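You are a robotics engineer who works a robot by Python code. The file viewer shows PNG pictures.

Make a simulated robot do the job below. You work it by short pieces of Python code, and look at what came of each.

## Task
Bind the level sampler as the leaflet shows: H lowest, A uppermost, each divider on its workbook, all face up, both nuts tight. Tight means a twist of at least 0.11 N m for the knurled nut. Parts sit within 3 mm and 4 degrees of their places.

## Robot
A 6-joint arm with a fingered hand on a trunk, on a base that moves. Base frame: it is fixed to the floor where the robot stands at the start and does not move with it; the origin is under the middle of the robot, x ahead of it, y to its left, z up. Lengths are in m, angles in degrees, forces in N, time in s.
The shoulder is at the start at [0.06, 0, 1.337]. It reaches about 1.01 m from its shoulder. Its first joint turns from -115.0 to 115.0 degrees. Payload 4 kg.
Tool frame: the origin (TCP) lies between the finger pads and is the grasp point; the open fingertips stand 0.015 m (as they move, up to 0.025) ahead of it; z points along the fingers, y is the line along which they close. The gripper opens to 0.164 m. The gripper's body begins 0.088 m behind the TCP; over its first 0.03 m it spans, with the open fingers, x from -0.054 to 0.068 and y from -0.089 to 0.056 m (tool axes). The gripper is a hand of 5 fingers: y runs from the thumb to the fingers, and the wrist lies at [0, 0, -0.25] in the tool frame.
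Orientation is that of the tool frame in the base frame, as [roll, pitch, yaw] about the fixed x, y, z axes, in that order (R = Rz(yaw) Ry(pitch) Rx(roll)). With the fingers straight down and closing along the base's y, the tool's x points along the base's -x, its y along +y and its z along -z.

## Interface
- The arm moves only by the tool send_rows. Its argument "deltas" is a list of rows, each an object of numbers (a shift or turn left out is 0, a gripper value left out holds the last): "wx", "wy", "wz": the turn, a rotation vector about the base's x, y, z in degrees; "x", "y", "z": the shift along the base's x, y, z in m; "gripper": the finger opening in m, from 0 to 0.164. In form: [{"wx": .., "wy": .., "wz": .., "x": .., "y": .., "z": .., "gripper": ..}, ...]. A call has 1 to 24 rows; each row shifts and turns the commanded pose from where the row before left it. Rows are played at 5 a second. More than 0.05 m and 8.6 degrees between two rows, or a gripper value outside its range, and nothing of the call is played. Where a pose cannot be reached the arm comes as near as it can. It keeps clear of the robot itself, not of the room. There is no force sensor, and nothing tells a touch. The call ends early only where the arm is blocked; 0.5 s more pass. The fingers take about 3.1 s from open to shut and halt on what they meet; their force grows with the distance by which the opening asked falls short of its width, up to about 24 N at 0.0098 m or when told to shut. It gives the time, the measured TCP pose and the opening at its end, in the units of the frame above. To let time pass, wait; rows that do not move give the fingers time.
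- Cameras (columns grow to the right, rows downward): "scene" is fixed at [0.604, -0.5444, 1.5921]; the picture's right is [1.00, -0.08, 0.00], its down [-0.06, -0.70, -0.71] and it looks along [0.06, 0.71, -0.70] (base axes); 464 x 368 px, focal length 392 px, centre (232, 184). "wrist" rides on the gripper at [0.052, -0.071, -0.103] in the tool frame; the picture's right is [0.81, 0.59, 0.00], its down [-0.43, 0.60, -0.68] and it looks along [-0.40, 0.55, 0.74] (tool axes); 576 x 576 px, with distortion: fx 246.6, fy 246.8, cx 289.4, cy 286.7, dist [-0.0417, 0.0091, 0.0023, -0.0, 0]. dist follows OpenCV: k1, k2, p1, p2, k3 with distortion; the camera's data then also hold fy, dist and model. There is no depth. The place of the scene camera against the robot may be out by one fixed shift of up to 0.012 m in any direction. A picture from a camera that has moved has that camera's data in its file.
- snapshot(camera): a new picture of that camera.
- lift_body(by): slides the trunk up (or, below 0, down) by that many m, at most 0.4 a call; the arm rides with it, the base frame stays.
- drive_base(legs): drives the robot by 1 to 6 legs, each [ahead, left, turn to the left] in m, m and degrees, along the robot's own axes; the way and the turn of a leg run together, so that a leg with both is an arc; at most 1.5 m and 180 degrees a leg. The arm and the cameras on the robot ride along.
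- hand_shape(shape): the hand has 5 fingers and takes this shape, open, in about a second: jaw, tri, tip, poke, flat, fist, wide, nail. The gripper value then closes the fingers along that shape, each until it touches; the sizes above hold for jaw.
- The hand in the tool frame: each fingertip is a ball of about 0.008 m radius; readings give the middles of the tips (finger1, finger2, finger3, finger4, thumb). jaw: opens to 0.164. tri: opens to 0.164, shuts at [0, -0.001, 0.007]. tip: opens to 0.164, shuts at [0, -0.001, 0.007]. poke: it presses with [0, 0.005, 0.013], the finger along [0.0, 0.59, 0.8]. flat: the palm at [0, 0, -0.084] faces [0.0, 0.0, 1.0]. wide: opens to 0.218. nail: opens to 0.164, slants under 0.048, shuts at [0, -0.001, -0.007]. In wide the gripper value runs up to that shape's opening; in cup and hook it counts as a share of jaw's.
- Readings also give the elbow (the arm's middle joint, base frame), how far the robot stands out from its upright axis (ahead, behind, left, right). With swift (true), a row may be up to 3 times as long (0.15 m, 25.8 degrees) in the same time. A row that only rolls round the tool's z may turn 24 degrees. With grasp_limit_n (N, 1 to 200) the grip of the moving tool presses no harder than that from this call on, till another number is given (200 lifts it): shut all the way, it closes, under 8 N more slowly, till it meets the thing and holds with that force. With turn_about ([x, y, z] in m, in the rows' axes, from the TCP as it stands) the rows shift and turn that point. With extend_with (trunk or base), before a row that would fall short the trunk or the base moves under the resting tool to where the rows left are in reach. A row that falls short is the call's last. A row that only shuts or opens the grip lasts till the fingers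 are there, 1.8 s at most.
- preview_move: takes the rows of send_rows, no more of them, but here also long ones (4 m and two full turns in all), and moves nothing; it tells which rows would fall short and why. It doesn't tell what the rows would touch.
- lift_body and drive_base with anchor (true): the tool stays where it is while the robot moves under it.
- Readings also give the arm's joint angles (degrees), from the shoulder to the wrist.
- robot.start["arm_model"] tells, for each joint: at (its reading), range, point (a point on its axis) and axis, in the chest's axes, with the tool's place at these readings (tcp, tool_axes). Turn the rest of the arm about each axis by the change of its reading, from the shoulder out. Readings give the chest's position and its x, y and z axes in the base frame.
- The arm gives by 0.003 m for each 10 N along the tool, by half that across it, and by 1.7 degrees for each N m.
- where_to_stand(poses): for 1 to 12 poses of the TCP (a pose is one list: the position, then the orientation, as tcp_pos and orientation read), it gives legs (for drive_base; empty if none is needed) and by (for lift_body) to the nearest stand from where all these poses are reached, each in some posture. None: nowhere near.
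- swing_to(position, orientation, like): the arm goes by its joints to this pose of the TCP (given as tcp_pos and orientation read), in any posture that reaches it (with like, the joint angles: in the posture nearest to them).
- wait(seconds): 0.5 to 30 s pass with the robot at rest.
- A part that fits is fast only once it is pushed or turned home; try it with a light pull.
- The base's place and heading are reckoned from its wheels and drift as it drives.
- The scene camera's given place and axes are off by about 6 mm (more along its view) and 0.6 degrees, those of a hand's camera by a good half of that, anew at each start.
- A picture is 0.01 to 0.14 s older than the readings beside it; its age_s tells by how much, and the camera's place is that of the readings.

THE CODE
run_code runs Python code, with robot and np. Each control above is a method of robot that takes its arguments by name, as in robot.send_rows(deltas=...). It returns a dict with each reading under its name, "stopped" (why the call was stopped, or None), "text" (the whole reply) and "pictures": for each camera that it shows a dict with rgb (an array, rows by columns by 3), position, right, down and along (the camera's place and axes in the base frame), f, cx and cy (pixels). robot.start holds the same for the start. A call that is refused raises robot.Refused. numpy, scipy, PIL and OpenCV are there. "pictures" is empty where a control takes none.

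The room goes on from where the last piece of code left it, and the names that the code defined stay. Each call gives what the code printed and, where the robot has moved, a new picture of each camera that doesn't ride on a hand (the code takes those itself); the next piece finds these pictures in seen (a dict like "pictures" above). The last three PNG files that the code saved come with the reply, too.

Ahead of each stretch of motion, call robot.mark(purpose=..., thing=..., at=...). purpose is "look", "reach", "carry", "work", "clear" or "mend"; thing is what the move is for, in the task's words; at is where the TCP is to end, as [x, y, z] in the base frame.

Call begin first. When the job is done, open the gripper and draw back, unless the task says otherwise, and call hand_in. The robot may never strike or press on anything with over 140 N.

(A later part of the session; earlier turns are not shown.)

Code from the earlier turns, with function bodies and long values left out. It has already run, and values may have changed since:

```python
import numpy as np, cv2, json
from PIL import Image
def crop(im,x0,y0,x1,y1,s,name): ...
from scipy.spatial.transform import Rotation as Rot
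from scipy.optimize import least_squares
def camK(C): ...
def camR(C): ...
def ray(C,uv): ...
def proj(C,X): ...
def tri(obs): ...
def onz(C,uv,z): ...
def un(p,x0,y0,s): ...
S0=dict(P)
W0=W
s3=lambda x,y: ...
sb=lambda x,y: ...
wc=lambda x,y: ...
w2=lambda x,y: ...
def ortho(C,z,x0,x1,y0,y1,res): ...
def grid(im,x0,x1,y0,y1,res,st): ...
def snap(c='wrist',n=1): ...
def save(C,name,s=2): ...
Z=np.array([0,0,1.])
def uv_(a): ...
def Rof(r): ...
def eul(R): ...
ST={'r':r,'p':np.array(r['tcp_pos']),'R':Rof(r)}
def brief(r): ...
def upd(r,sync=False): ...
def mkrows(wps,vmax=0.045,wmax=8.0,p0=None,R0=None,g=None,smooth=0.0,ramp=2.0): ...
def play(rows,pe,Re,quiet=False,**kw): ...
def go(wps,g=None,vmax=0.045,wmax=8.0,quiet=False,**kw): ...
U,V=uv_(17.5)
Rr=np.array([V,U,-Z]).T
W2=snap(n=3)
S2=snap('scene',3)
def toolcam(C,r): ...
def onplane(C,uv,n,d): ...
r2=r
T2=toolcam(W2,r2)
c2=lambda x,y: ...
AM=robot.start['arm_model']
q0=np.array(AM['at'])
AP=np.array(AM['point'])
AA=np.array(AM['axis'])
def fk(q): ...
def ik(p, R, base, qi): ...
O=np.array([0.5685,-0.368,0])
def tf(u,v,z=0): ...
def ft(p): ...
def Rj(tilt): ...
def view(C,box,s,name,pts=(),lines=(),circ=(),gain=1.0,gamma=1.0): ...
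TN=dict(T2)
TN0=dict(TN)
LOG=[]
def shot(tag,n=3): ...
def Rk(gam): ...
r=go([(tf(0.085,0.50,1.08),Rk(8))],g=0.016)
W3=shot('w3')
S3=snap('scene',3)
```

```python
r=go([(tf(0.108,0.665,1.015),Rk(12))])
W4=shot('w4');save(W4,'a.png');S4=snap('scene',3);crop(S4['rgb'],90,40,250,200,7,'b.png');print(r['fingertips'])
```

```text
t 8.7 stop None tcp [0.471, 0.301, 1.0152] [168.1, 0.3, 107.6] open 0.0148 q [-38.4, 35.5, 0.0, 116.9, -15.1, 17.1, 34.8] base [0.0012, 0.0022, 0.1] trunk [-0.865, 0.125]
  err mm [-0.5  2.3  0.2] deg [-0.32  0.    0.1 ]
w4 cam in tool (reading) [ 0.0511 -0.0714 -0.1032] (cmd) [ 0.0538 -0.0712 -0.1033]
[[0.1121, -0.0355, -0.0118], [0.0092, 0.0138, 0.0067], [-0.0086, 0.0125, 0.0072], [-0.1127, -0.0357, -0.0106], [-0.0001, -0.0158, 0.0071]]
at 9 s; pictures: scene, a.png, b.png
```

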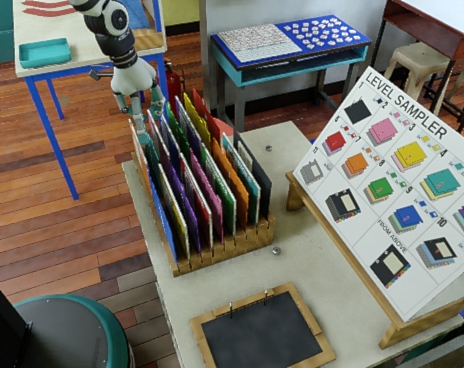

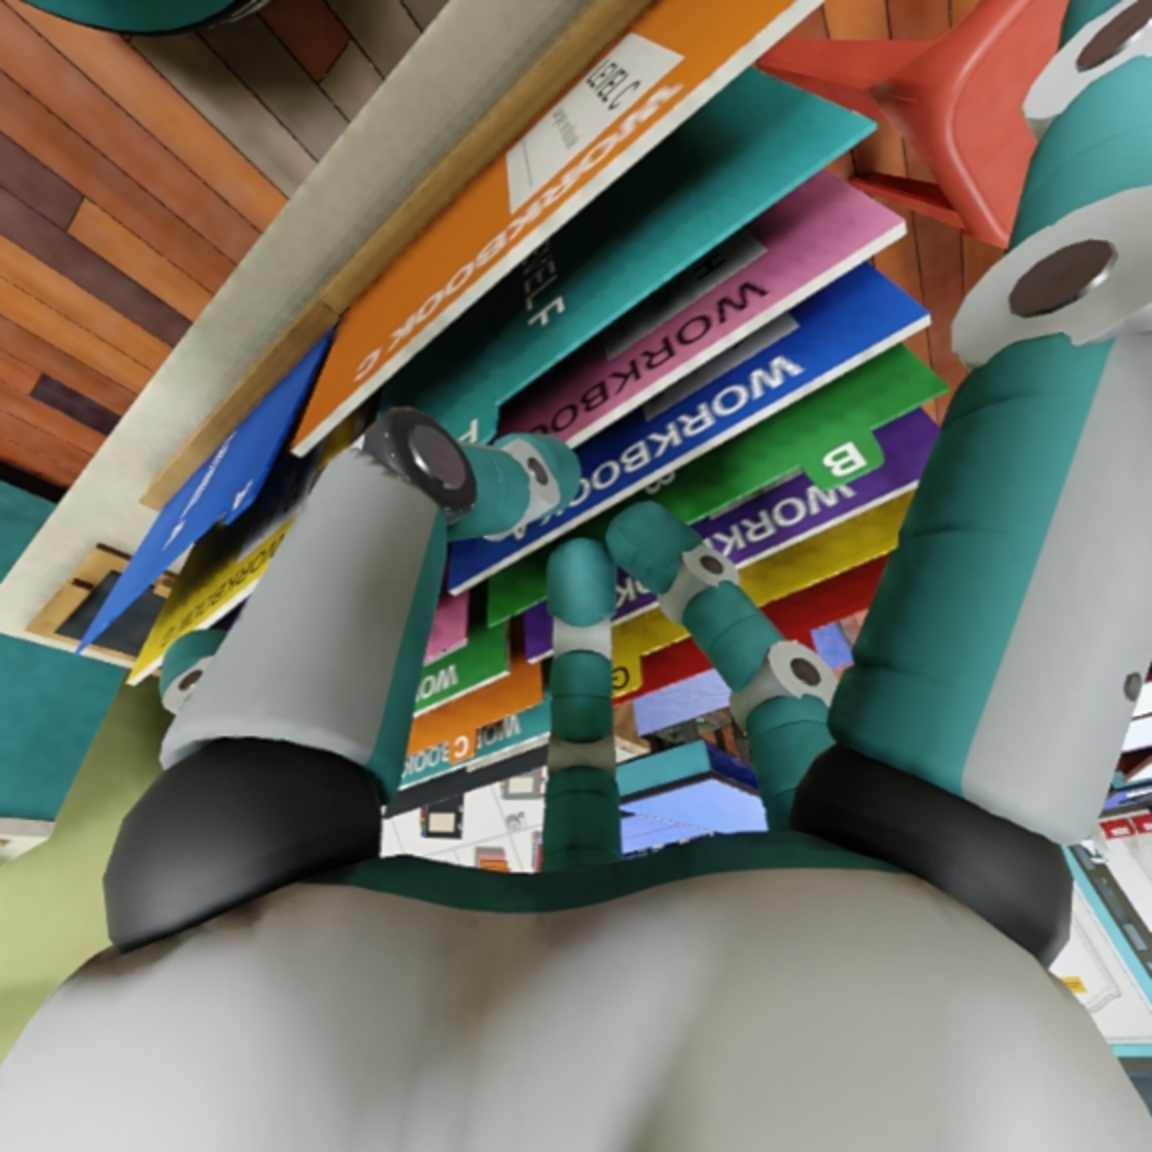

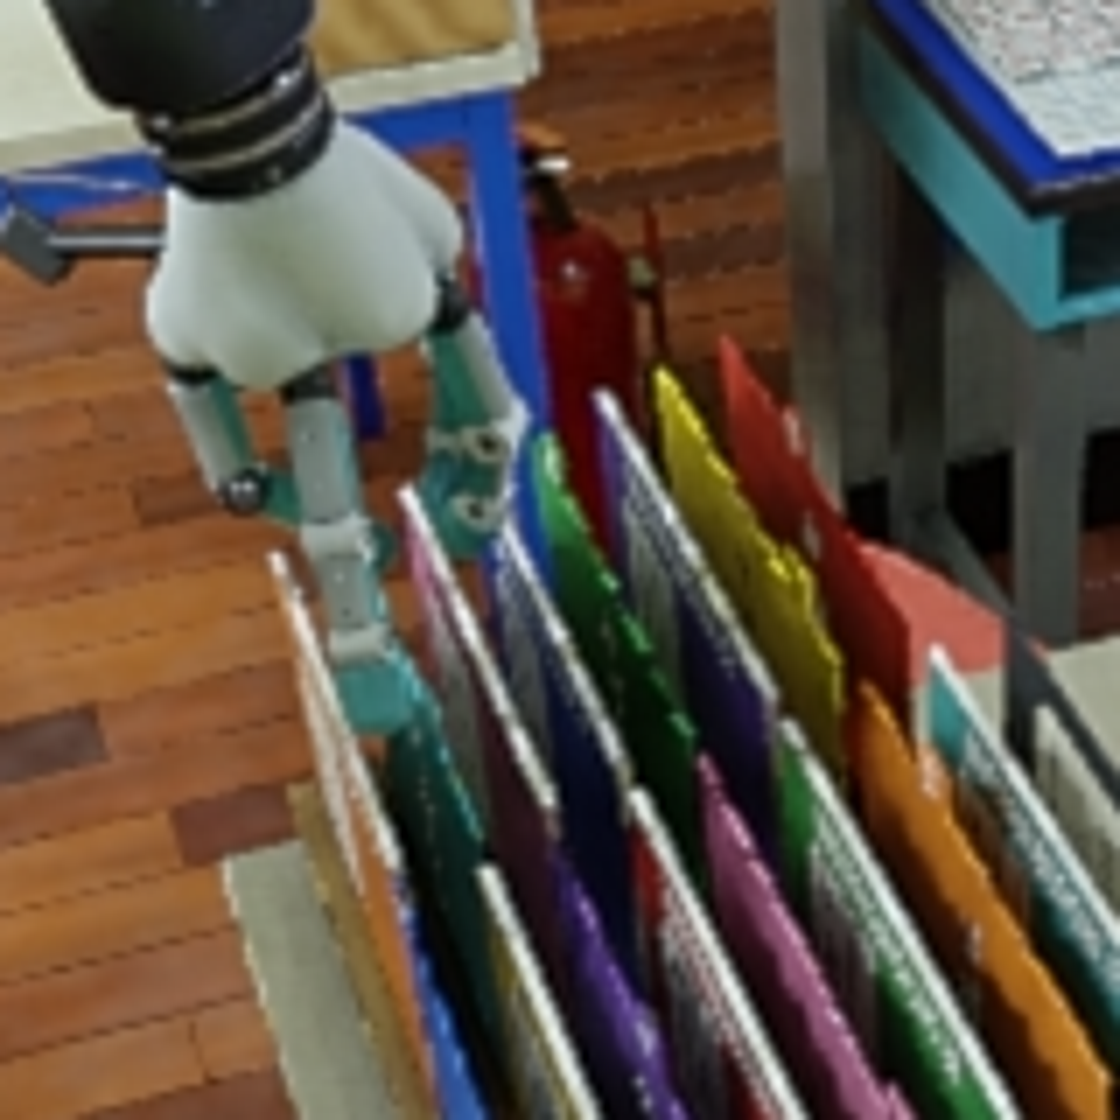

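```python
CAM0=np.array([0.052,-0.071,-0.103])
def mean_R(Rs): return Rot.from_matrix(np.array(Rs)).mean().as_matrix()
# nominal camera axes in the tool
RC0=mean_R([Rof(C['r']).T@camR(C) for C in (W0,W2,W3,W4)]);print(RC0.T)
for C in (W0,W2,W3,W4): print(np.degrees(Rot.from_matrix(RC0.T@Rof(C['r']).T@camR(C)).as_rotvec()), toolcam(C,C['r'])['position'])
def toolpose(C):
    R=camR(C)@RC0.T; return np.array(C['position'])-R@CAM0,R
for C in (W0,W2,W3,W4): print(toolpose(C)[0],C['r']['tcp_pos'],C.get('cmd',[0])[0])
def setcam(C,pos,R):
    D=dict(C);D['position']=pos;D['right'],D['down'],D['along']=R.T;return D
def dR(w): return Rot.from_rotvec(np.array(w,float)).as_matrix()
OBS={'S':dict(p1b=s3(694,953),p1t=s3(692,908),p2b=s3(797,915),p2t=s3(799,868),nut=sb(968,1052),jA=s3(570,958),cA=s3(604,972),cB=s3(864,874),n1n=sb(428,908),n1f=sb(268,535),n8n=sb(940,645),n7n=sb(868,682),n6n=sb(800,715),n3n=sb(572,828),n3f=sb(397,468),n5n=sb(720,752),n7f=sb(652,346),f0f=sb(86,265),f1f=sb(149,245),f2f=sb(197,207),f3f=sb(255,181),f2n=sb(324,478),f3n=sb(386,445),f5n=sb(513,385),n4f=sb(455,438)),
'0':dict(p1b=wc(385,520),p1t=wc(365,608),p2b=wc(315,615),p2t=wc(290,705),nut=wc(428,769),jA=wc(535,432),cA=wc(474,444),cB=wc(292,684),n1n=wc(694,856),n1f=wc(1008,988),n8n=wc(447,1125),n7n=wc(477,1098),n6n=wc(508,1060),n0n=wc(744,806),rk=wc(718,542),tc=w2(335,305),jD=wc(148,198),cD=wc(175,270),n3f=wc(933,1053)),
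'2':{k:w2(*p) for k,p in dict(n0n=(697,343),n1n=(722,395),n2n=(744,432),n3n=(768,477),n5n=(805,551),n6n=(824,586),jA=(533,361),cA=(529,396),rk=(646,275),nut=(747,510),p1b=(608,509),p1t=(610,549)).items()},
'3':{k:w2(*p) for k,p in dict(f0n=(668,180),f1n=(706,254),f2n=(735,314),f3n=(764,370),f4n=(787,416),f5n=(813,466),n1f=(672,272),n3f=(735,387),n4f=(759,432),n7f=(821,560),tc=(125,521),jD=(175,529),jA=(276,425),cD=(202,535),cA=(281,456),rk=(347,357),n0n=(318,468),n5n=(489,631),n6n=(518,658)).items()},
'4':{k:w2(*p) for k,p in dict(f2f=(906,228),f3f=(930,318),f1f=(878,126),f0n=(296,451),f3n=(450,592),f4n=(490,627),f5n=(528,660),n0n=(78,655),n1n=(129,682),rk=(139,499),cD=(55,631),jD=(28,627),jA=(98,543)).items()}}
VW={'S':S0,'0':W0,'2':W2,'3':W3,'4':W4}
from collections import Counter
cnt=Counter(k for o in OBS.values() for k in o);names=[k for k in cnt if cnt[k]>1]
X0=np.array([tri([(VW[v],o[k]) for v,o in OBS.items() if k in o])[0] for k in names])
def prior_pose(C):
    p,R=toolpose(C);return (p+np.array(C['r']['tcp_pos']))/2,mean_R([R,Rof(C['r'])])
PP={v:prior_pose(C) for v,C in VW.items() if v!='S'}
def cams(x):
    out={'S':setcam(S0,S0['position']+x[0:3],dR(x[3:6])@camR(S0))}
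    for i,v in enumerate(PP):
        p,R=PP[v];d=x[12+6*i:18+6*i];p=p+d[:3];R=dR(d[3:])@R
        out[v]=setcam(VW[v],p+R@(CAM0+x[6:9]),R@dR(x[9:12])@RC0)
    return out
nc=12+6*len(PP)
sig=np.r_[[.009]*3,[.01]*3,[.003]*3,[.006]*3,([.001]*3+[.003]*3)*len(PP)]
def res(x):
    cs=cams(x);X=x[nc:].reshape(-1,3);e=[]
    for v,o in OBS.items():
        ks=[k for k in o if k in names]
        e.append((proj(cs[v],X[[names.index(k) for k in ks]])-np.array([o[k] for k in ks])).ravel()/0.5)
    return np.r_[np.concatenate(e),x[:nc]/sig]
sol=least_squares(res,np.r_[np.zeros(nc),X0.ravel()],loss='soft_l1',x_scale=0.01)
x=sol.x;print('scene',x[:3],np.degrees(x[3:6]),'wrist',x[6:9],np.degrees(x[9:12]));print(x[12:nc].reshape(-1,6))
cov=np.linalg.inv(sol.jac.T@sol.jac);print(np.sqrt(np.diag(cov))[:12]);print('rms',np.sqrt(np.mean(sol.fun[:-nc]**2))*.5)
for k,X in sorted(zip(names,x[nc:].reshape(-1,3))): print(k,ft(X))
XB=x.copy()
```

```text
[[ 0.809   0.5878 -0.0009]
 [-0.4329  0.5949 -0.6772]
 [-0.3975  0.5483  0.7358]]
[-0.065  -0.0137 -0.0418] [ 0.0502 -0.0726 -0.1022]
[-0.0336  0.0205  0.052 ] [ 0.0493 -0.0715 -0.1029]
[0.0265 0.0781 0.0576] [ 0.0495 -0.0711 -0.1002]
[ 0.0721 -0.0849 -0.0678] [ 0.0511 -0.0714 -0.1032]
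[ 0.4243 -0.2681  1.0726] [0.4224, -0.2666, 1.0733] 0
[ 0.4997 -0.0788  1.1199] [0.4993, -0.0761, 1.12] 0
[0.4995 0.1351 1.0799] [0.4985, 0.1372, 1.0827] [0.4992 0.1344 1.08  ]
[0.4707 0.2999 1.0152] [0.471, 0.301, 1.0152] [0.4715 0.2987 1.015 ]
scene [-0.0008  0.0038 -0.0107] [ 0.2336 -0.6607 -0.1924] wrist [-0.0052  0.0066 -0.0012] [ 0.3463 -0.3327 -0.0213]
[[-0.0001  0.0003  0.0004 -0.0003 -0.0009  0.0027]
 [ 0.0009 -0.0006 -0.0004 -0.0005  0.0008 -0.0007]
 [-0.0012 -0.0006  0.0002  0.003   0.0013 -0.0009]
 [ 0.0002  0.0009 -0.0001 -0.0019 -0.0009 -0.0004]]
[0.0056 0.0043 0.0056 0.0049 0.0063 0.0052 0.003  0.0027 0.0032 0.004  0.0044 0.0041]
rms 3.7862323004573004
cA [0.0741 0.1995 0.7926]
cB [0.2816 0.2015 0.7912]
cD [0.0736 0.054  0.7944]
f0n [0.069  0.5668 0.9366]
f1f [0.1018 0.7788 0.9421]
f2f [0.1238 0.776  0.9566]
f2n [0.125  0.5665 0.9542]
f3f [0.152  0.7766 0.9628]
f3n [0.1524 0.567  0.9623]
f4n [0.1786 0.5672 0.9695]
f5n [0.208  0.5677 0.978 ]
jA [0.0545 0.2209 0.7865]
jD [0.0544 0.0334 0.7884]
n0n [0.0659 0.3424 0.9387]
n1f [0.0967 0.552  0.945 ]
n1n [0.0964 0.341  0.9465]
n3f [0.1528 0.5526 0.9614]
n3n [0.1519 0.3425 0.9626]
n4f [0.1778 0.5526 0.9697]
n5n [0.2076 0.342  0.9776]
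n6n [0.2379 0.3422 0.9855]
n7f [0.2638 0.5506 0.9942]
n7n [0.2622 0.3401 0.9968]
n8n [0.2915 0.342  1.0012]
nut [0.306  0.3082 0.791 ]
p1b [0.189  0.2029 0.732 ]
p1t [0.1865 0.2038 0.8069]
p2b [0.2187 0.1876 0.7949]
p2t [0.2154 0.1883 0.8609]
rk [0.0527 0.3315 0.8072]
tc [0.0148 0.0003 0.778 ]
at 9 s; pictures: none, as the robot has not moved
```

```python
for k in('p1b','p1t'): OBS['2'].pop(k)
X0=np.array([tri([(VW[v],o[k]) for v,o in OBS.items() if k in o])[0] for k in names])
sol=least_squares(res,np.r_[np.zeros(nc),X0.ravel()],loss='soft_l1',x_scale=0.01)
x=sol.x;print('scene',x[:3],np.degrees(x[3:6]),'wrist',x[6:9],np.degrees(x[9:12]));print(x[12:nc].reshape(-1,6))
cov=np.linalg.inv(sol.jac.T@sol.jac);print(np.sqrt(np.diag(cov))[:12]);print('rms',np.sqrt(np.mean(sol.fun[:-nc]**2))*.5)
cs=cams(x)
for k,X in sorted(zip(names,x[nc:].reshape(-1,3))): print(k,ft(X),{v:tuple(np.round(proj(cs[v],X)[0]-o[k],1).tolist()) for v,o in OBS.items() if k in o})
XB=x.copy()
```

```text
scene [ 0.001   0.0047 -0.0083] [ 0.0913 -0.4121 -0.2384] wrist [-0.005   0.0061 -0.001 ] [ 0.2445 -0.3368 -0.0383]
[[-0.0001  0.0003  0.0004 -0.0006 -0.0006  0.0027]
 [ 0.0008 -0.0007 -0.0006 -0.0002 -0.0005  0.0003]
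 [-0.0013 -0.0005  0.0002  0.0025  0.002  -0.0014]
 [ 0.0003  0.0009 -0.     -0.0021 -0.0005 -0.001 ]]
[0.0054 0.0043 0.0053 0.0048 0.0058 0.0052 0.0029 0.0026 0.0031 0.0038 0.0044 0.0041]
rms 0.6489337366801553
cA [0.0738 0.1999 0.7924] {'S': (0.3, 0.0), '0': (0.1, -0.0), '2': (0.0, -0.7), '3': (-0.0, 0.5)}
cB [0.2802 0.2014 0.7918] {'S': (-0.1, -0.9), '0': (-0.3, -0.6)}
cD [0.0734 0.0542 0.7943] {'0': (-0.2, 0.1), '3': (0.1, -0.9), '4': (-0.1, 0.1)}
f0n [0.0688 0.5671 0.9365] {'3': (-0.2, -0.2), '4': (0.2, 0.2)}
f1f [0.1012 0.7788 0.9427] {'S': (0.9, -1.1), '4': (-0.1, -0.1)}
f2f [0.1234 0.7761 0.9568] {'S': (0.1, -0.1), '4': (-0.0, -0.0)}
f2n [0.1246 0.5668 0.9545] {'S': (-0.1, 0.1), '3': (0.0, 0.0)}
f3f [0.1517 0.7768 0.9629] {'S': (-0.1, 0.1), '4': (0.0, 0.0)}
f3n [0.1521 0.5672 0.9624] {'S': (-0.0, 0.3), '3': (-0.1, -0.3), '4': (0.2, 0.4)}
f4n [0.1783 0.5675 0.9695] {'3': (0.4, 0.5), '4': (-0.4, -0.5)}
f5n [0.2077 0.568  0.9781] {'S': (-0.3, -0.1), '3': (-0.3, -0.0), '4': (0.3, 0.1)}
jA [0.0544 0.221  0.7865] {'S': (-0.1, 0.5), '0': (0.2, -0.1), '2': (0.6, -0.3), '3': (-0.2, 0.4), '4': (0.2, 0.2)}
jD [0.0541 0.0336 0.7883] {'0': (-0.2, 0.1), '3': (0.4, -0.4), '4': (-0.4, 0.0)}
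n0n [0.0658 0.3427 0.9387] {'0': (0.4, 0.0), '2': (-0.1, 0.6), '3': (0.9, 0.1), '4': (-0.7, -0.4)}
n1f [0.0963 0.5523 0.9454] {'S': (0.1, -0.2), '0': (0.0, -0.1), '3': (-0.0, -0.0)}
n1n [0.0962 0.3413 0.9466] {'S': (-0.4, -0.2), '0': (0.6, -0.4), '2': (-0.4, 0.0), '4': (0.6, 0.5)}
n3f [0.1524 0.5528 0.9616] {'S': (0.0, 0.2), '0': (-0.4, 0.9), '3': (-0.0, -0.2)}
n3n [0.1516 0.3428 0.9629] {'S': (0.1, -0.1), '2': (-0.1, -0.1)}
n4f [0.1775 0.5529 0.9698] {'S': (-0.1, 0.2), '3': (0.1, 0.0)}
n5n [0.2073 0.3424 0.9778] {'S': (0.1, 0.5), '2': (0.2, -0.3), '3': (-0.0, 0.4)}
n6n [0.2378 0.3425 0.9856] {'S': (0.1, 0.2), '0': (0.3, -0.4), '2': (0.1, 0.1), '3': (-0.0, 0.4)}
n7f [0.2638 0.5509 0.994 ] {'S': (-0.0, 0.0), '3': (0.0, 0.0)}
n7n [0.2619 0.34   0.997 ] {'S': (-0.2, -0.3), '0': (-0.2, -0.2)}
n8n [0.2912 0.3419 1.0014] {'S': (0.0, 0.1), '0': (0.1, 0.1)}
nut [0.3055 0.3086 0.7919] {'S': (0.1, 0.5), '0': (0.2, 0.4), '2': (0.0, -0.0)}
p1b [0.1363 0.1872 0.7965] {'S': (0.0, 0.1), '0': (0.1, 0.1)}
p1t [0.1349 0.1882 0.86  ] {'S': (0.0, 0.1), '0': (0.0, 0.1)}
p2b [0.2173 0.1873 0.7958] {'S': (-0.0, -0.4), '0': (-0.2, -0.3)}
p2t [0.2143 0.1881 0.8614] {'S': (-0.0, -0.3), '0': (-0.1, -0.2)}
rk [0.0526 0.3319 0.8075] {'0': (0.5, 5.8), '2': (-0.2, 3.0), '3': (-0.7, -0.1), '4': (0.3, -1.5)}
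tc [0.0145 0.0005 0.7777] {'0': (-0.4, 0.3), '3': (-0.2, -3.1)}
at 9 s; pictures: none, as the robot has not moved
```

```python
def tcam(C,d,w):
    return setcam(C,CAM0+d,dR(w)@RC0)
TA=tcam(W2,XB[6:9],XB[9:12]);view(TA,(200,170,400,370),5,'a.png',circ=[(t,0.008) for t in r2['fingertips']])
TB=tcam(W0,XB[6:9],XB[9:12]);view(TB,(50,0,550,450),2.4,'b.png',circ=[(t,0.008) for t in robot.start['fingertips']])
Sc=setcam(S2,cs['S']['position'],camR(cs['S']))
p2_,R2_=PP['2'];p2_=p2_+XB[18:21]
view(Sc,(90,150,190,260),9,'c.png',circ=[(p2_+R2_@np.array(t),0.008) for t in r2['fingertips']])
```

```text
at 9 s; pictures: a.png, b.png, c.png
```

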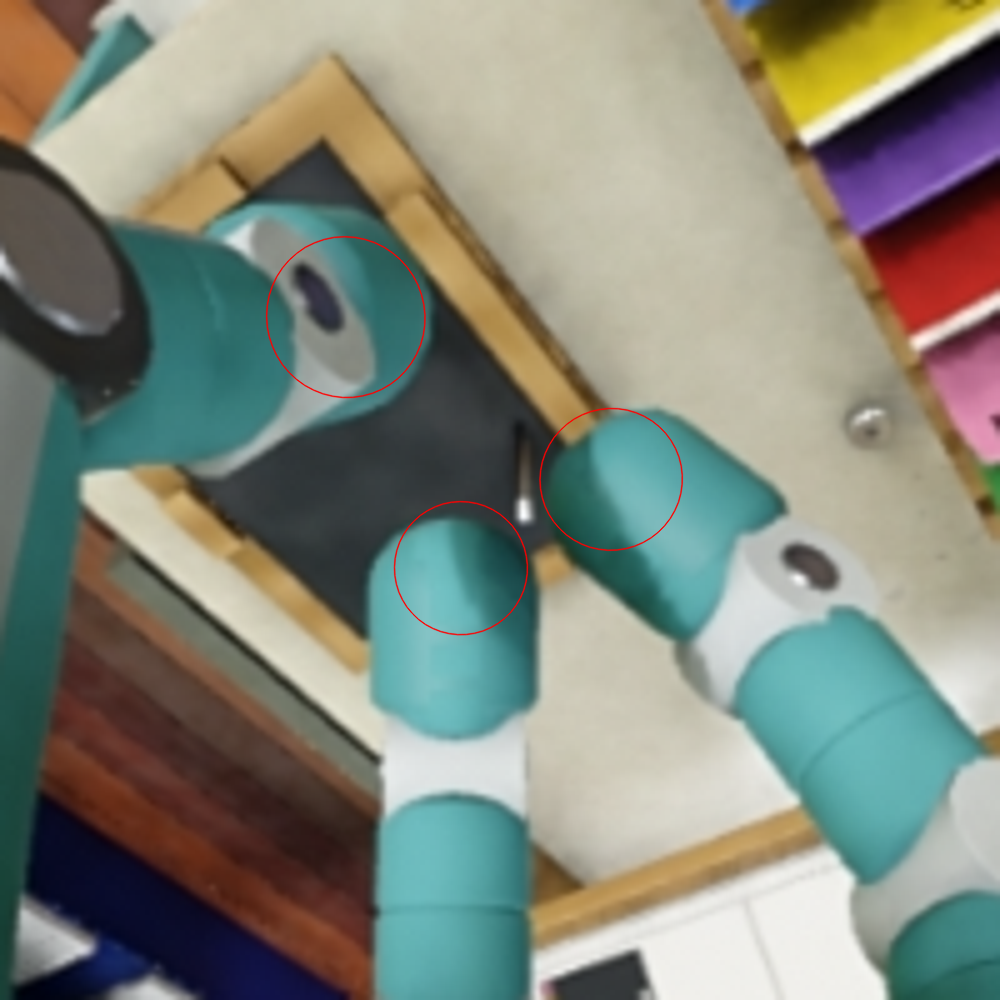

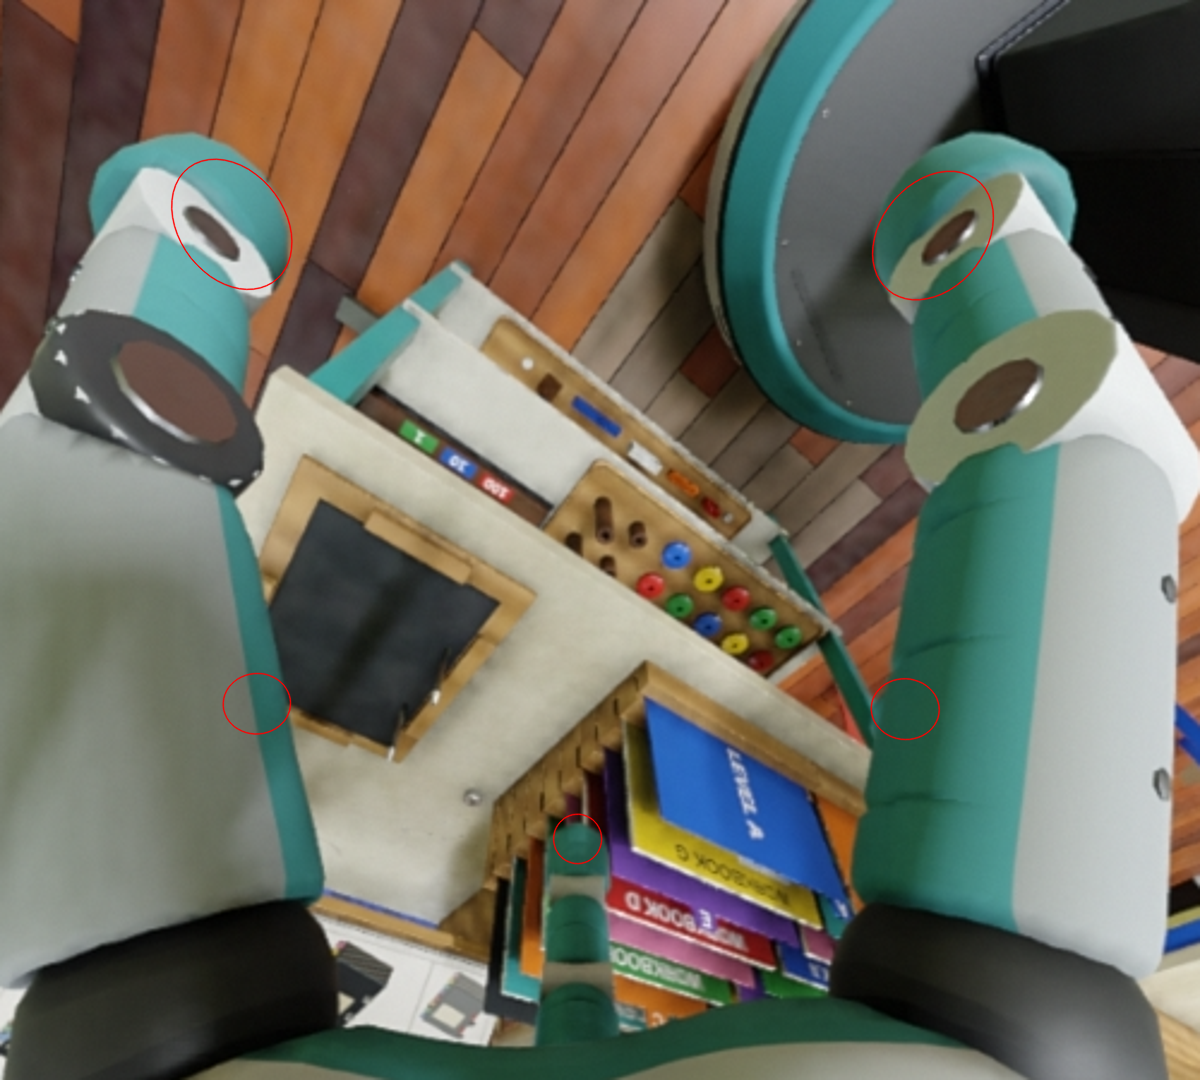

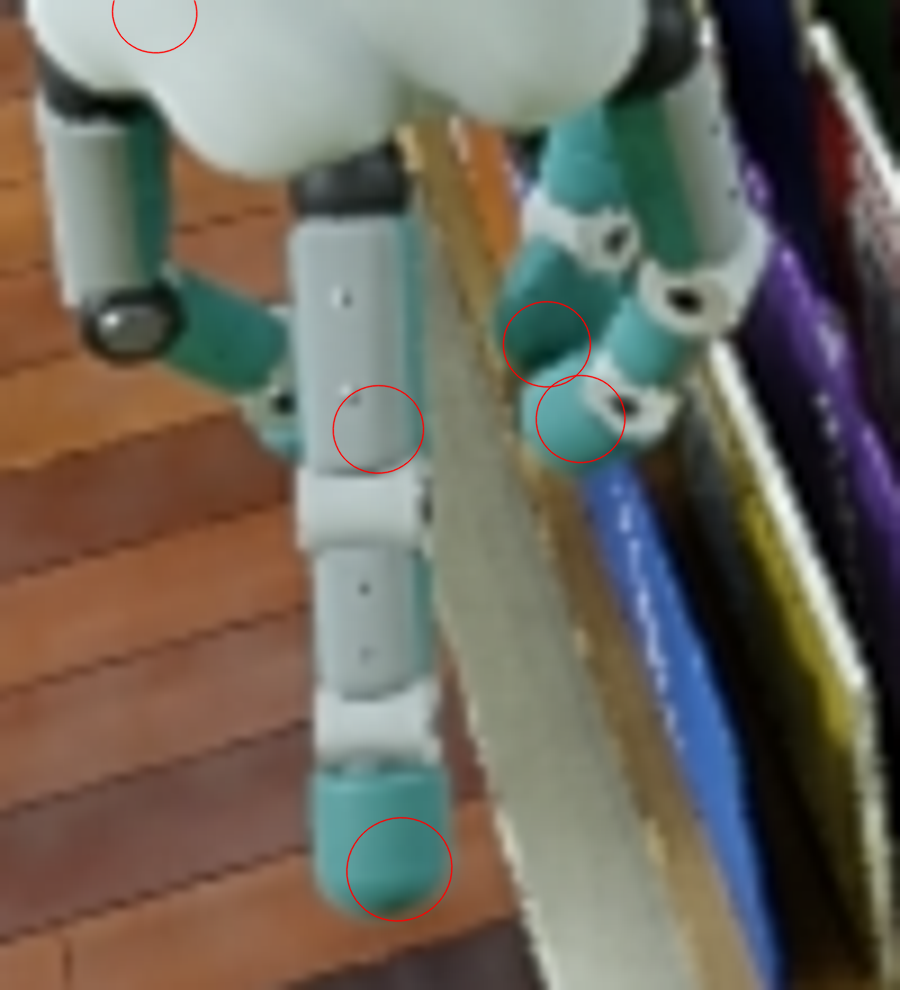

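```python
from scipy.ndimage import map_coordinates, gaussian_filter
def projf(C,X):
    Y=(np.atleast_2d(X)-C['position'])@np.array([C['right'],C['down'],C['along']]).T
    x=Y[:,0]/Y[:,2];y=Y[:,1]/Y[:,2]
    if 'dist' in C:
        k1,k2,p1,p2,k3=C['dist'];r2=x*x+y*y;f=1+k1*r2+k2*r2*r2
        x,y=x*f+2*p1*x*y+p2*(r2+2*x*x),y*f+p1*(r2+2*y*y)+2*p2*x*y
    return np.stack([C['f']*x+C['cx'],C.get('fy',C['f'])*y+C['cy']],1)
def polymask(polys,dil=4):
    m=np.zeros((576,576),np.uint8)
    for p in polys: cv2.fillPoly(m,[np.round(np.array(p)/2).astype(np.int32)],1)
    return cv2.dilate(m,np.ones((2*dil+1,2*dil+1),np.uint8))>0
PALM=[(0,1152),(0,1040),(105,950),(105,850),(160,770),(380,790),(385,855),(550,870),(790,830),(795,780),(830,745),(1075,840),(1075,930),(1060,965),(1152,1110),(1152,1152)]
F1=[(825,745),(835,690),(950,390),(950,310),(1005,250),(1025,90),(1070,0),(1152,0),(1152,600),(1095,845),(1070,845)]
HM=polymask([PALM,F1,[(160,760),(158,660),(185,630),(230,620),(320,460),(375,410),(420,400),(480,440),(540,428),(580,455),(580,505),(500,540),(448,545),(410,790),(380,800)],[(545,875),(546,560),(580,535),(612,550),(610,515),(650,498),(690,525),(740,565),(790,635),(835,670),(830,750),(770,830),(730,700),(655,600),(615,575),(622,860)]])
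HM0=polymask([PALM,[(75,820),(75,380),(170,140),(260,105),(345,170),(325,400),(375,750),(380,850)],[(805,760),(850,380),(825,180),(920,105),(1000,160),(1105,380),(1085,820),(1050,900)],[(548,875),(552,690),(580,680),(610,695),(616,870)]])
HM2=polymask([[(290,470),(370,390),(420,390),(570,420),(570,500),(430,535),(400,790),(155,760)],[(620,500),(680,500),(840,660),(790,790),(620,570)]])|HM
TR=np.array([U,V,Z]).T
# sheets: name -> column, slot, kind
SH={'dA':(0,0),'wG':(0,1),'dE':(0,2),'wD':(0,3),'dH':(0,4),'wB':(0,5),'dC':(0,6),'wF':(0,7),'cv':(0,8),'wC':(1,0),'dF':(1,1),'wH':(1,2),'wA':(1,3),'dB':(1,4),'wE':(1,5),'dG':(1,6),'dD':(1,7)}
TH={'w':0.004,'d':0.0015,'c':0.002}
GEO={n:dict(u=0.068+0.028*k,du=0.,v=0.4472+0.2245*c,z=0.9385+0.008*k) for n,(c,k) in SH.items()}
GEO['dA']['u']-=.002;GEO['dH']['u']-=.002;GEO['dB']['u']-=.002;GEO['dC']['u']+=.002;GEO['dF']['u']+=.002
def tabv(n):
    i='HGFEDCBA'.index(n[1]);return -0.105+0.02625*i,-0.105+0.02625*(i+1)
def boxes(present):
    B=[]
    for n in present:
        g=GEO[n];t=TH[n[0]]/2
        B.append((n,np.array([g['u']-t,g['v']-.105,g['z']-.148]),np.array([g['u']+t,g['v']+.105,g['z']])))
        if n[0]=='d':
            a,b=tabv(n);B.append((n+'t',np.array([g['u']-t,g['v']+a-.002,g['z']]),np.array([g['u']+t,g['v']+b+.002,g['z']+.014])))
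    return B
def occluded(o,X,B,skip,m=0.0012):
    occ=np.zeros(len(X),bool);d=X-o;d[np.abs(d)<1e-9]=1e-9
    for n,lo,hi in B:
        if n==skip: continue
        t1=(lo-m-o)/d;t2=(hi+m-o)/d;tn=np.minimum(t1,t2).max(1);tf_=np.maximum(t1,t2).min(1)
        occ|=(tn<tf_)&(tn<1.0)&(tf_>0)
    return occ
def sheetpts(g,n,side,s,dz=0):
    t=TH[n[0]]/2
    return np.stack([g['u']+g['du']*s/.105+side*t,g['v']+s,g['z']+dz+0*s],1)
def find_edges(C,uv,nr,pol,w=2.5,thr=12):
    im=C.setdefault('sm',gaussian_filter(np.asarray(C['rgb'],float),(0.5,0.5,0)))
    ts=np.arange(-w-1,w+1.01,0.25);tg=np.stack([-nr[:,1],nr[:,0]],1);pr=0
    for a in(-1,0,1):
        Q=uv[:,None]+ts[None,:,None]*nr[:,None]+a*tg[:,None]
        pr=pr+np.stack([map_coordinates(im[...,c],[Q[...,1],Q[...,0]],order=1,mode='nearest') for c in range(3)],-1)/3
    pr=255*(pr/255)**1.5
    g=pr[:,4:]-pr[:,:-4];tc=ts[2:-2]
    G=np.linalg.norm(g,axis=2)/1.732
    if pol: G=G*(pol*g.sum(2)>0)
    i=np.argmax(G,1);ok=(i>1)&(i<len(tc)-2)&(G.max(1)>thr);i=np.clip(i,2,len(tc)-3);ar=np.arange(len(uv))
    a,b,c=G[ar,i-2],G[ar,i],G[ar,i+2];off=tc[i]+0.5*0.5*(a-c)/np.minimum(a-2*b+c,-1e-6)
    return off,ok
def rack_meas(C,present,mask,w=2.5):
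    """C: camera in table-frame coordinates. returns edge measurements"""
    B=boxes(present);o=C['position'];M=[]
    for n in present:
        g=GEO[n];s=np.arange(-.1,.1001,.004)
        if n[0]=='d':
            a,b=tabv(n);s=s[(s<a-.005)|(s>b+.005)]
        items=[]
        for side in((-1,1) if n[0]=='w' else (1,)):
            if n[0]!='w' and o[0]>g['u']: side=-1
            items.append((side,s,np.zeros(len(s)),(1 if side<0 else -1) if n[0]=='w' else 0,np.array([0,.001,0]),np.array([.001,0,.001*(o[0]<g['u'])])))
        for e in(-1,1):
            if (o[1]-g['v']-e*.105)*e<-0.01 and o[0]<g['u']-.03:
                dz=-np.arange(.004,.04,.004);items.append((-1,np.full(len(dz),e*.105),dz,0,np.array([0,0,.001]),np.array([0,e*.001,0])))
        for side,s_,dz,pol,tg,out in items:
            X=sheetpts(g,n,side,s_,dz);uv=projf(C,X);t=projf(C,X+tg)-uv;t/=np.linalg.norm(t,axis=1)[:,None];nr=np.stack([-t[:,1],t[:,0]],1)
            nr*=np.sign(((projf(C,X+out)-uv)*nr).sum(1))[:,None]
            Y=(X-o)@np.array(C['along'])
            ok=(Y>0.03)&(uv.min(1)>6)&(uv.max(1)<569)&~occluded(o,X,B,n)
            if pol:
                wd=np.abs(((projf(C,sheetpts(g,n,-side,s_,dz))-uv)*nr).sum(1));ok&=wd>2.2
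            ii=np.clip(np.round(uv).astype(int),0,575);ok&=~mask[ii[:,1],ii[:,0]]
            if ok.sum()<2: continue
            off,k=find_edges(C,uv[ok],nr[ok],pol,w)
            if k.sum()>1: M.append((n,side,s_[ok][k],dz[ok][k],(uv[ok]+off[:,None]*nr[ok])[k],nr[ok][k]))
    return M
def intab(C):
    D=dict(C);D['position']=ft(C['position'])
    for k in('right','down','along'):D[k]=TR.T@C[k]
    return D
def show_meas(C,M,present,name,box=(0,0,576,576),s=2):
    im=view(C,box,s,None,lines=[sheetpts(GEO[n],n,1,np.array([-.105,.105])) for n in present])
    for m in M:
        for a in (m[4]-box[:2]+.5)*s-.5: cv2.circle(im,(int(round(a[0])),int(round(a[1]))),2,(0,255,0),-1)
    Image.fromarray(im).save(name)
PRESENT=list(SH)
MK={'0':HM0,'2':HM2,'3':HM,'4':HM}
MM={v:rack_meas(intab(cs[v]),PRESENT,MK[v]) for v in MK}
print({v:sum(len(m[2]) for m in M) for v,M in MM.items()})
show_meas(intab(cs['4']),MM['4'],PRESENT,'a.png');show_meas(intab(cs['3']),MM['3'],PRESENT,'b.png',(130,0,576,400),3)
```

```text
{'0': 140, '2': 205, '3': 435, '4': 531}
at 9 s; pictures: a.png, b.png
```

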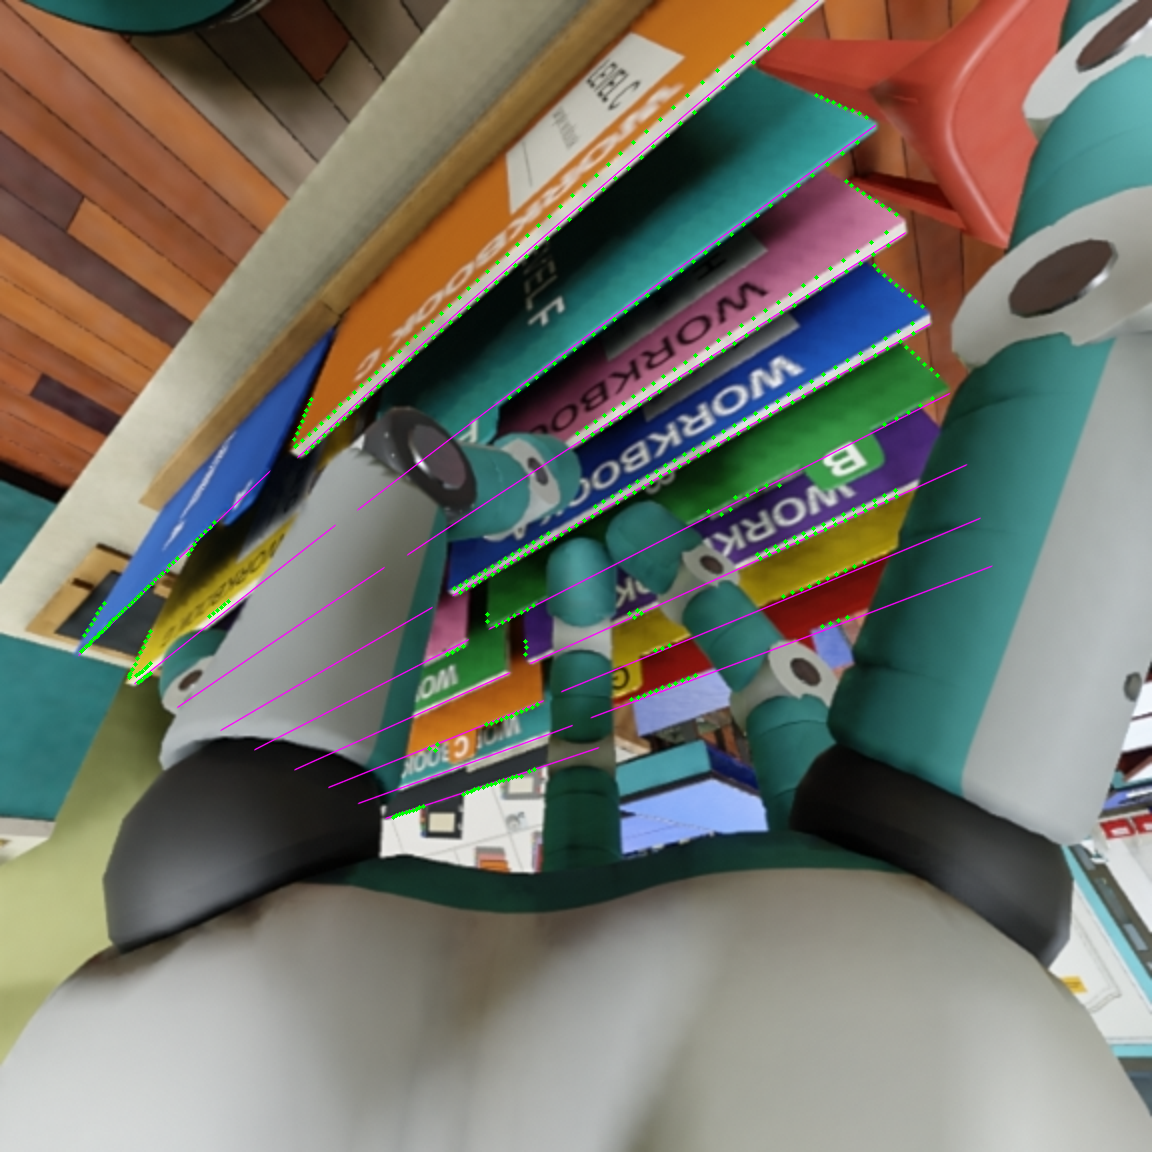

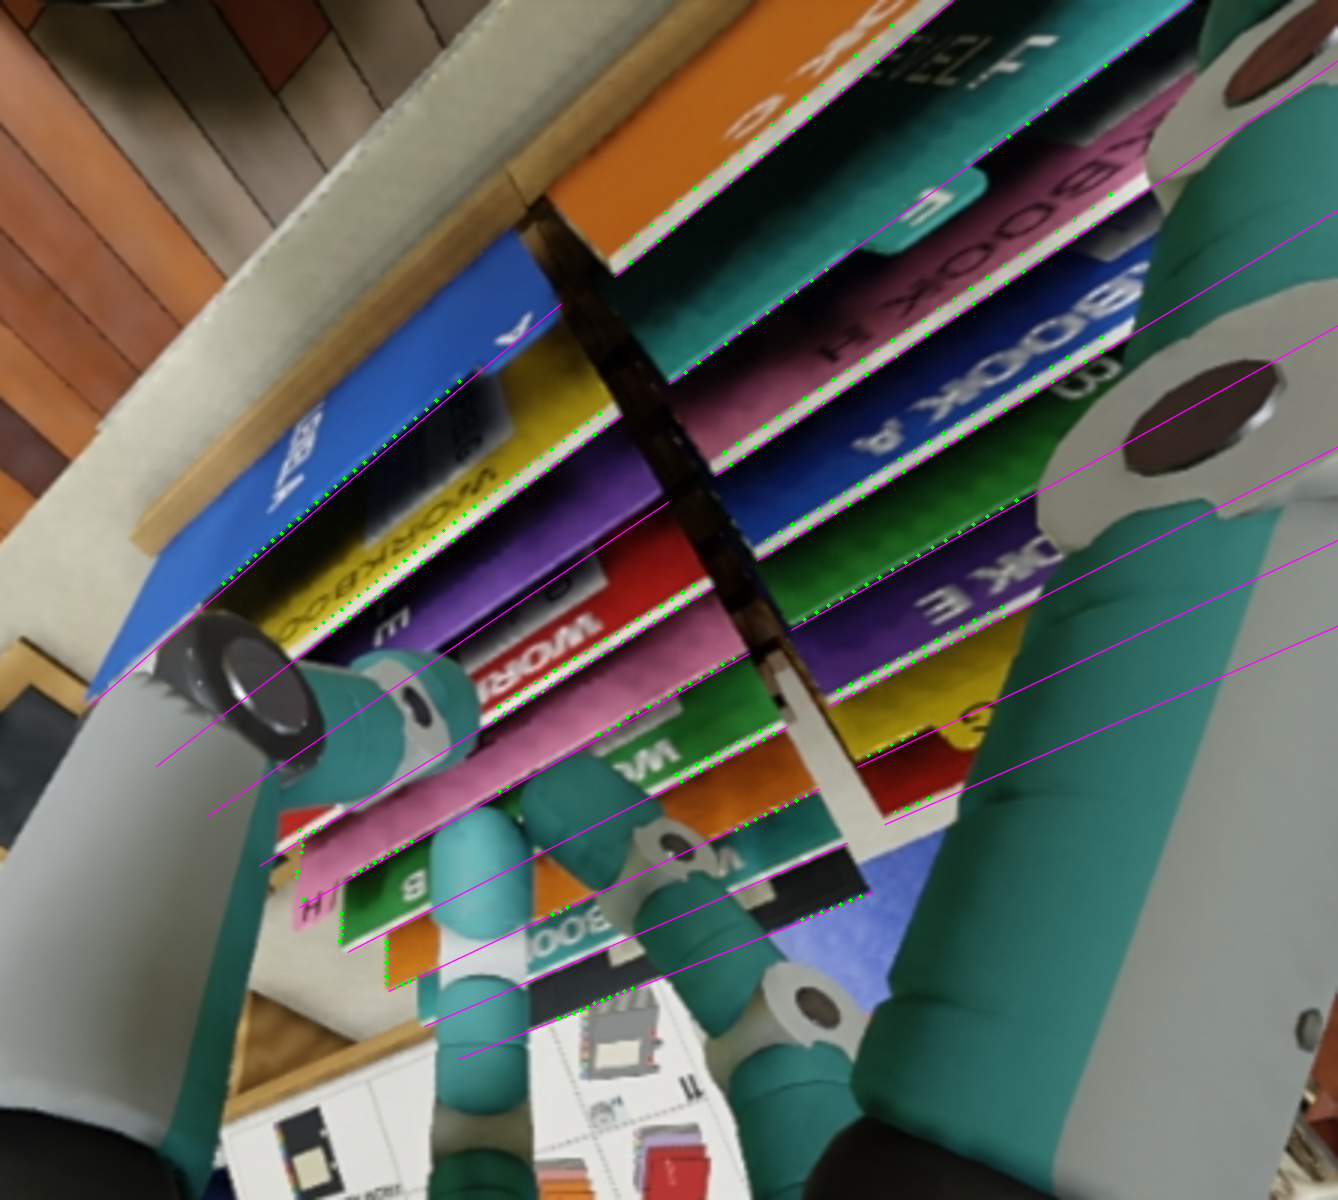

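```python
for o in OBS.values(): o.pop('rk',None);o.pop('tc',None)
cnt=Counter(k for o in OBS.values() for k in o);oldn=names;names=[k for k in cnt if cnt[k]>1]
Xp=np.array([XB[nc:].reshape(-1,3)[oldn.index(k)] for k in names])
ft2=r2['fingertips'];ft0=robot.start['fingertips']
FO=[(ft2[2],un((454,585),200,170,5)),(ft2[1],un((618,488),200,170,5)),(ft2[4],un((349,324),200,170,5)),(ft0[4],un((229,226),50,0,2.4)),(ft0[0],un((935,236),50,0,2.4)),(ft0[2],un((578,847),50,0,2.4))]
FS=[(ft2[3],un((382,862),90,150,9)),(ft2[2],un((570,422),90,150,9)),(ft2[1],un((540,338),90,150,9))]
SN=list(SH);ng=4+3*len(SN)
for n in('dE','dG','dD'):GEO[n]['u']-=.002
def setgeo(y):
    TH['w']=0.004+y[2]
    for i,n in enumerate(SN):
        c,k=SH[n];GEO[n].update(u=0.068+0.028*k+y[4+3*i],du=y[3]+y[5+3*i],v=0.4472+0.2245*c+y[6+3*i],z=0.9385+y[0]+(0.008+y[1])*k)
gs=np.r_[.005,.001,.002,.003,[.003,.0004,.0015]*len(SN)]
def res2(x):
    y=x[-ng:];setgeo(y);cs=cams(x);e=[res(x[:-ng]),y/gs]
    for v,M in MM.items():
        C=intab(cs[v])
        for n,side,s,dz,uv,nr in M: e.append(((projf(C,sheetpts(GEO[n],n,side,s,dz))-uv)*nr).sum(1)/0.6)
    T=tcam(W2,x[6:9],x[9:12]);e.append((projf(T,np.array([f[0] for f in FO]))-[f[1] for f in FO]).ravel()/1.5)
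    e.append((projf(cs['S'],np.array([PP['2'][0]+x[18:21]+PP['2'][1]@np.array(f[0]) for f in FS]))-[f[1] for f in FS]).ravel()/0.7)
    return np.concatenate(e)
y0=np.zeros(ng)
for i,n in enumerate(SN): y0[4+3*i]=GEO[n]['u']-0.068-0.028*SH[n][1]
x=np.r_[XB[:nc],Xp.ravel(),y0]
for it in range(2):
    setgeo(x[-ng:]);cs=cams(x);MM={v:rack_meas(intab(cs[v]),PRESENT,MK[v],w=2.5 if it==0 else 1.5) for v in MK}
    sol=least_squares(res2,x,loss='cauchy',f_scale=1.5,x_scale=0.01,max_nfev=15);x=sol.x
setgeo(x[-ng:]);cs=cams(x)
print('scene',x[:3],np.degrees(x[3:6]),'wrist',x[6:9],np.degrees(x[9:12]));print(x[12:nc].reshape(-1,6));print(TH,x[-ng:][:4])
for n in SN: print(n,{k:round(v,4) for k,v in GEO[n].items()}, round(GEO[n]['u']-0.068-0.028*SH[n][1],4))
XC=x.copy();MD=x[6:9].copy();MW=x[9:12].copy()
for k,X in zip(names,x[nc:-ng].reshape(-1,3)):
    if k[0] in 'pcj' or k=='nut': print(k,ft(X))
T=tcam(W2,MD,MW);print(projf(T,np.array([f[0] for f in FO]))-[f[1] for f in FO])
print('tool now',ft(PP['4'][0]+x[30:33]),'cmd',ft(ST['p']))
# finger joints
for n,p in dict(pip=(240,320),dip=(455,358)).items(): print('thumb',n,onplane(T,c2(*p),[1,0,0],0.0105))
Sc2=toolcam(cs['S'],dict(orientation=eul(PP['2'][1]),tcp_pos=PP['2'][0]+x[18:21]))
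for n,p in dict(pip=(125,322),dip=(283,402)).items(): print('thumb S',n,onplane(Sc2,un(p,90,150,9),[1,0,0],-0.0105))
for n,p in dict(pip=(685,298),dip=(625,405)).items():
    X=onplane(Sc2,un(p,90,150,9),[-.809,-.588,0],0.0105);print('f3 S',n,X,X@[-.588,.809,0])
for n,p in dict(pip=(1033,792),dip=(848,572)).items():
    X=onplane(T,c2(*p),[.809,-.588,0],0.0105);print('f2',n,X,X@[.588,.809,0])
```

```text
scene [ 0.0039  0.0051 -0.0077] [-0.0314 -0.331  -0.1383] wrist [-0.0057  0.0062  0.0007] [ 0.2423 -0.088  -0.0423]
[[-0.0001  0.0005  0.0003 -0.0003 -0.0027  0.0013]
 [ 0.0004 -0.001   0.0004  0.0022 -0.0005  0.0006]
 [-0.0004 -0.0003 -0.0005  0.0008  0.0008 -0.0012]
 [-0.      0.0003 -0.     -0.0013  0.0003 -0.0001]]
{'w': np.float64(0.004030514456161162), 'd': 0.0015, 'c': 0.002} [-0.0022 -0.0001  0.      0.0001]
dA {'u': np.float64(0.0657), 'du': np.float64(0.0), 'v': np.float64(0.4488), 'z': np.float64(0.9363)} -0.0023
wG {'u': np.float64(0.0968), 'du': np.float64(0.0), 'v': np.float64(0.4455), 'z': np.float64(0.9442)} 0.0008
dE {'u': np.float64(0.1217), 'du': np.float64(-0.0), 'v': np.float64(0.4527), 'z': np.float64(0.9522)} -0.0023
wD {'u': np.float64(0.1527), 'du': np.float64(0.0002), 'v': np.float64(0.4457), 'z': np.float64(0.9601)} 0.0007
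dH {'u': np.float64(0.1778), 'du': np.float64(0.0001), 'v': np.float64(0.4469), 'z': np.float64(0.9681)} -0.0022
wB {'u': np.float64(0.2087), 'du': np.float64(0.0003), 'v': np.float64(0.4471), 'z': np.float64(0.976)} 0.0007
dC {'u': np.float64(0.2393), 'du': np.float64(0.0004), 'v': np.float64(0.4474), 'z': np.float64(0.9839)} 0.0033
wF {'u': np.float64(0.264), 'du': np.float64(0.0001), 'v': np.float64(0.4472), 'z': np.float64(0.9919)} 0.0
cv {'u': np.float64(0.2928), 'du': np.float64(0.0002), 'v': np.float64(0.4472), 'z': np.float64(0.9998)} 0.0008
wC {'u': np.float64(0.069), 'du': np.float64(0.0), 'v': np.float64(0.671), 'z': np.float64(0.9363)} 0.001
dF {'u': np.float64(0.0992), 'du': np.float64(-0.0), 'v': np.float64(0.6722), 'z': np.float64(0.9442)} 0.0032
wH {'u': np.float64(0.1249), 'du': np.float64(0.0), 'v': np.float64(0.6721), 'z': np.float64(0.9522)} 0.0009
wA {'u': np.float64(0.1529), 'du': np.float64(0.0), 'v': np.float64(0.6722), 'z': np.float64(0.9601)} 0.0009
dB {'u': np.float64(0.178), 'du': np.float64(-0.0001), 'v': np.float64(0.6718), 'z': np.float64(0.9681)} -0.002
wE {'u': np.float64(0.2091), 'du': np.float64(0.0001), 'v': np.float64(0.6717), 'z': np.float64(0.976)} 0.0011
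dG {'u': np.float64(0.2344), 'du': np.float64(0.0001), 'v': np.float64(0.6717), 'z': np.float64(0.9839)} -0.0016
dD {'u': np.float64(0.2613), 'du': np.float64(0.0), 'v': np.float64(0.6717), 'z': np.float64(0.9919)} -0.0027
p1b [0.1379 0.1878 0.7919]
p1t [0.1365 0.1887 0.8558]
p2b [0.2192 0.1879 0.7912]
p2t [0.2163 0.1886 0.8573]
nut [0.308  0.3099 0.7876]
jA [0.0553 0.2217 0.7828]
cA [0.075  0.2003 0.7885]
cB [0.2824 0.2021 0.7875]
jD [0.0554 0.0333 0.783 ]
cD [0.0746 0.0542 0.789 ]
[[ 1.5826 -1.5763]
 [-0.8954 -0.0638]
 [-0.5961  0.2495]
 [-0.1178  0.12  ]
 [ 0.5574  0.6046]
 [-0.1588 -1.5113]]
tool now [0.1079 0.6672 1.0152] cmd [0.108 0.665 1.015]
thumb pip [ 0.0105 -0.0524 -0.0417]
thumb dip [ 0.0105 -0.0328 -0.0187]
thumb S pip [-0.0105 -0.0539 -0.043 ]
thumb S dip [-0.0105 -0.0327 -0.0153]
f3 S pip [-0.0385  0.0351 -0.0412] 0.05100223300768174
f3 S dip [-0.0298  0.0231 -0.0112] 0.03618333853738636
f2 pip [ 0.0366  0.0324 -0.0413] 0.04775068344609724
f2 dip [ 0.0278  0.0204 -0.012 ] 0.03287980450105318
at 9 s; pictures: none, as the robot has not moved
```

```python
def aik(p,R,sh):
    """analytic: returns q6 (wrist bend), elbow, distance, for shoulder position sh (base frame)"""
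    w=p-0.25*R[:,2];d=w-sh;L=np.linalg.norm(d);a,b=0.3548,0.4056
    if L>0.752 or L<0.24: return None
    h=np.array([d[0],d[1],0]);h/=np.linalg.norm(h)
    el=np.arctan2(d[2],np.hypot(d[0],d[1]))+np.arccos((a*a+L*L-b*b)/(2*a*L))
    E=sh+a*(np.cos(el)*h+np.sin(el)*Z);f=(w-E)/b
    return np.degrees(np.arccos(f@R[:,2])),90-np.degrees(el),L
pj=tf(0.177,0.055,0.85)
for tilt in(-8,0,8):
  for us in(-0.30,-0.2):
    for zs in(1.0,1.15,1.337,1.46):
        ok=[vs for vs in np.arange(-0.5,0.2,0.01) if (lambda a:a and a[0]<78)(aik(pj,Rj(tilt),tf(us,vs,zs)))]
        print(tilt,us,zs,(round(min(ok),2),round(max(ok),2)) if ok else None)
for n in('dA','wG','dH','cv','wC','wH','dD'):
    g=GEO[n];o=[]
    for zs in(1.25,1.337,1.46):
        ok=[vs for vs in np.arange(-0.5,0.6,0.01) if all((lambda a:a and a[0]<78)(aik(tf(g['u'],g['v'],g['z']+h),Rk(5),tf(-0.30,vs,zs))) for h in(0,0.18))]
        o.append(round(min(ok),2) if ok else None)
    print(n,o)
```

```text
-8 -0.3 1.0 (np.float64(-0.5), np.float64(-0.5))
-8 -0.3 1.15 None
-8 -0.3 1.337 None
-8 -0.3 1.46 None
-8 -0.2 1.0 None
-8 -0.2 1.15 None
-8 -0.2 1.337 None
-8 -0.2 1.46 None
0 -0.3 1.0 (np.float64(-0.5), np.float64(-0.4))
0 -0.3 1.15 (np.float64(-0.5), np.float64(-0.44))
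0 -0.3 1.337 (np.float64(-0.5), np.float64(-0.42))
0 -0.3 1.46 None
0 -0.2 1.0 (np.float64(-0.5), np.float64(-0.43))
0 -0.2 1.15 (np.float64(-0.5), np.float64(-0.5))
0 -0.2 1.337 (np.float64(-0.5), np.float64(-0.49))
0 -0.2 1.46 (np.float64(-0.42), np.float64(-0.41))
8 -0.3 1.0 (np.float64(-0.5), np.float64(-0.28))
8 -0.3 1.15 (np.float64(-0.5), np.float64(-0.3))
8 -0.3 1.337 (np.float64(-0.5), np.float64(-0.31))
8 -0.3 1.46 None
8 -0.2 1.0 (np.float64(-0.5), np.float64(-0.28))
8 -0.2 1.15 (np.float64(-0.5), np.float64(-0.35))
8 -0.2 1.337 (np.float64(-0.5), np.float64(-0.38))
8 -0.2 1.46 (np.float64(-0.49), np.float64(-0.33))
dA [np.float64(-0.16), np.float64(-0.2), np.float64(-0.16)]
wG [np.float64(-0.14), np.float64(-0.19), np.float64(-0.14)]
dH [np.float64(-0.06), np.float64(-0.12), np.float64(-0.09)]
cv [np.float64(0.1), np.float64(0.01), np.float64(0.01)]
wC [np.float64(0.06), np.float64(0.03), np.float64(0.07)]
wH [np.float64(0.11), np.float64(0.06), np.float64(0.1)]
dD [np.float64(0.27), np.float64(0.19), np.float64(0.2)]
at 9 s; pictures: none, as the robot has not moved
```

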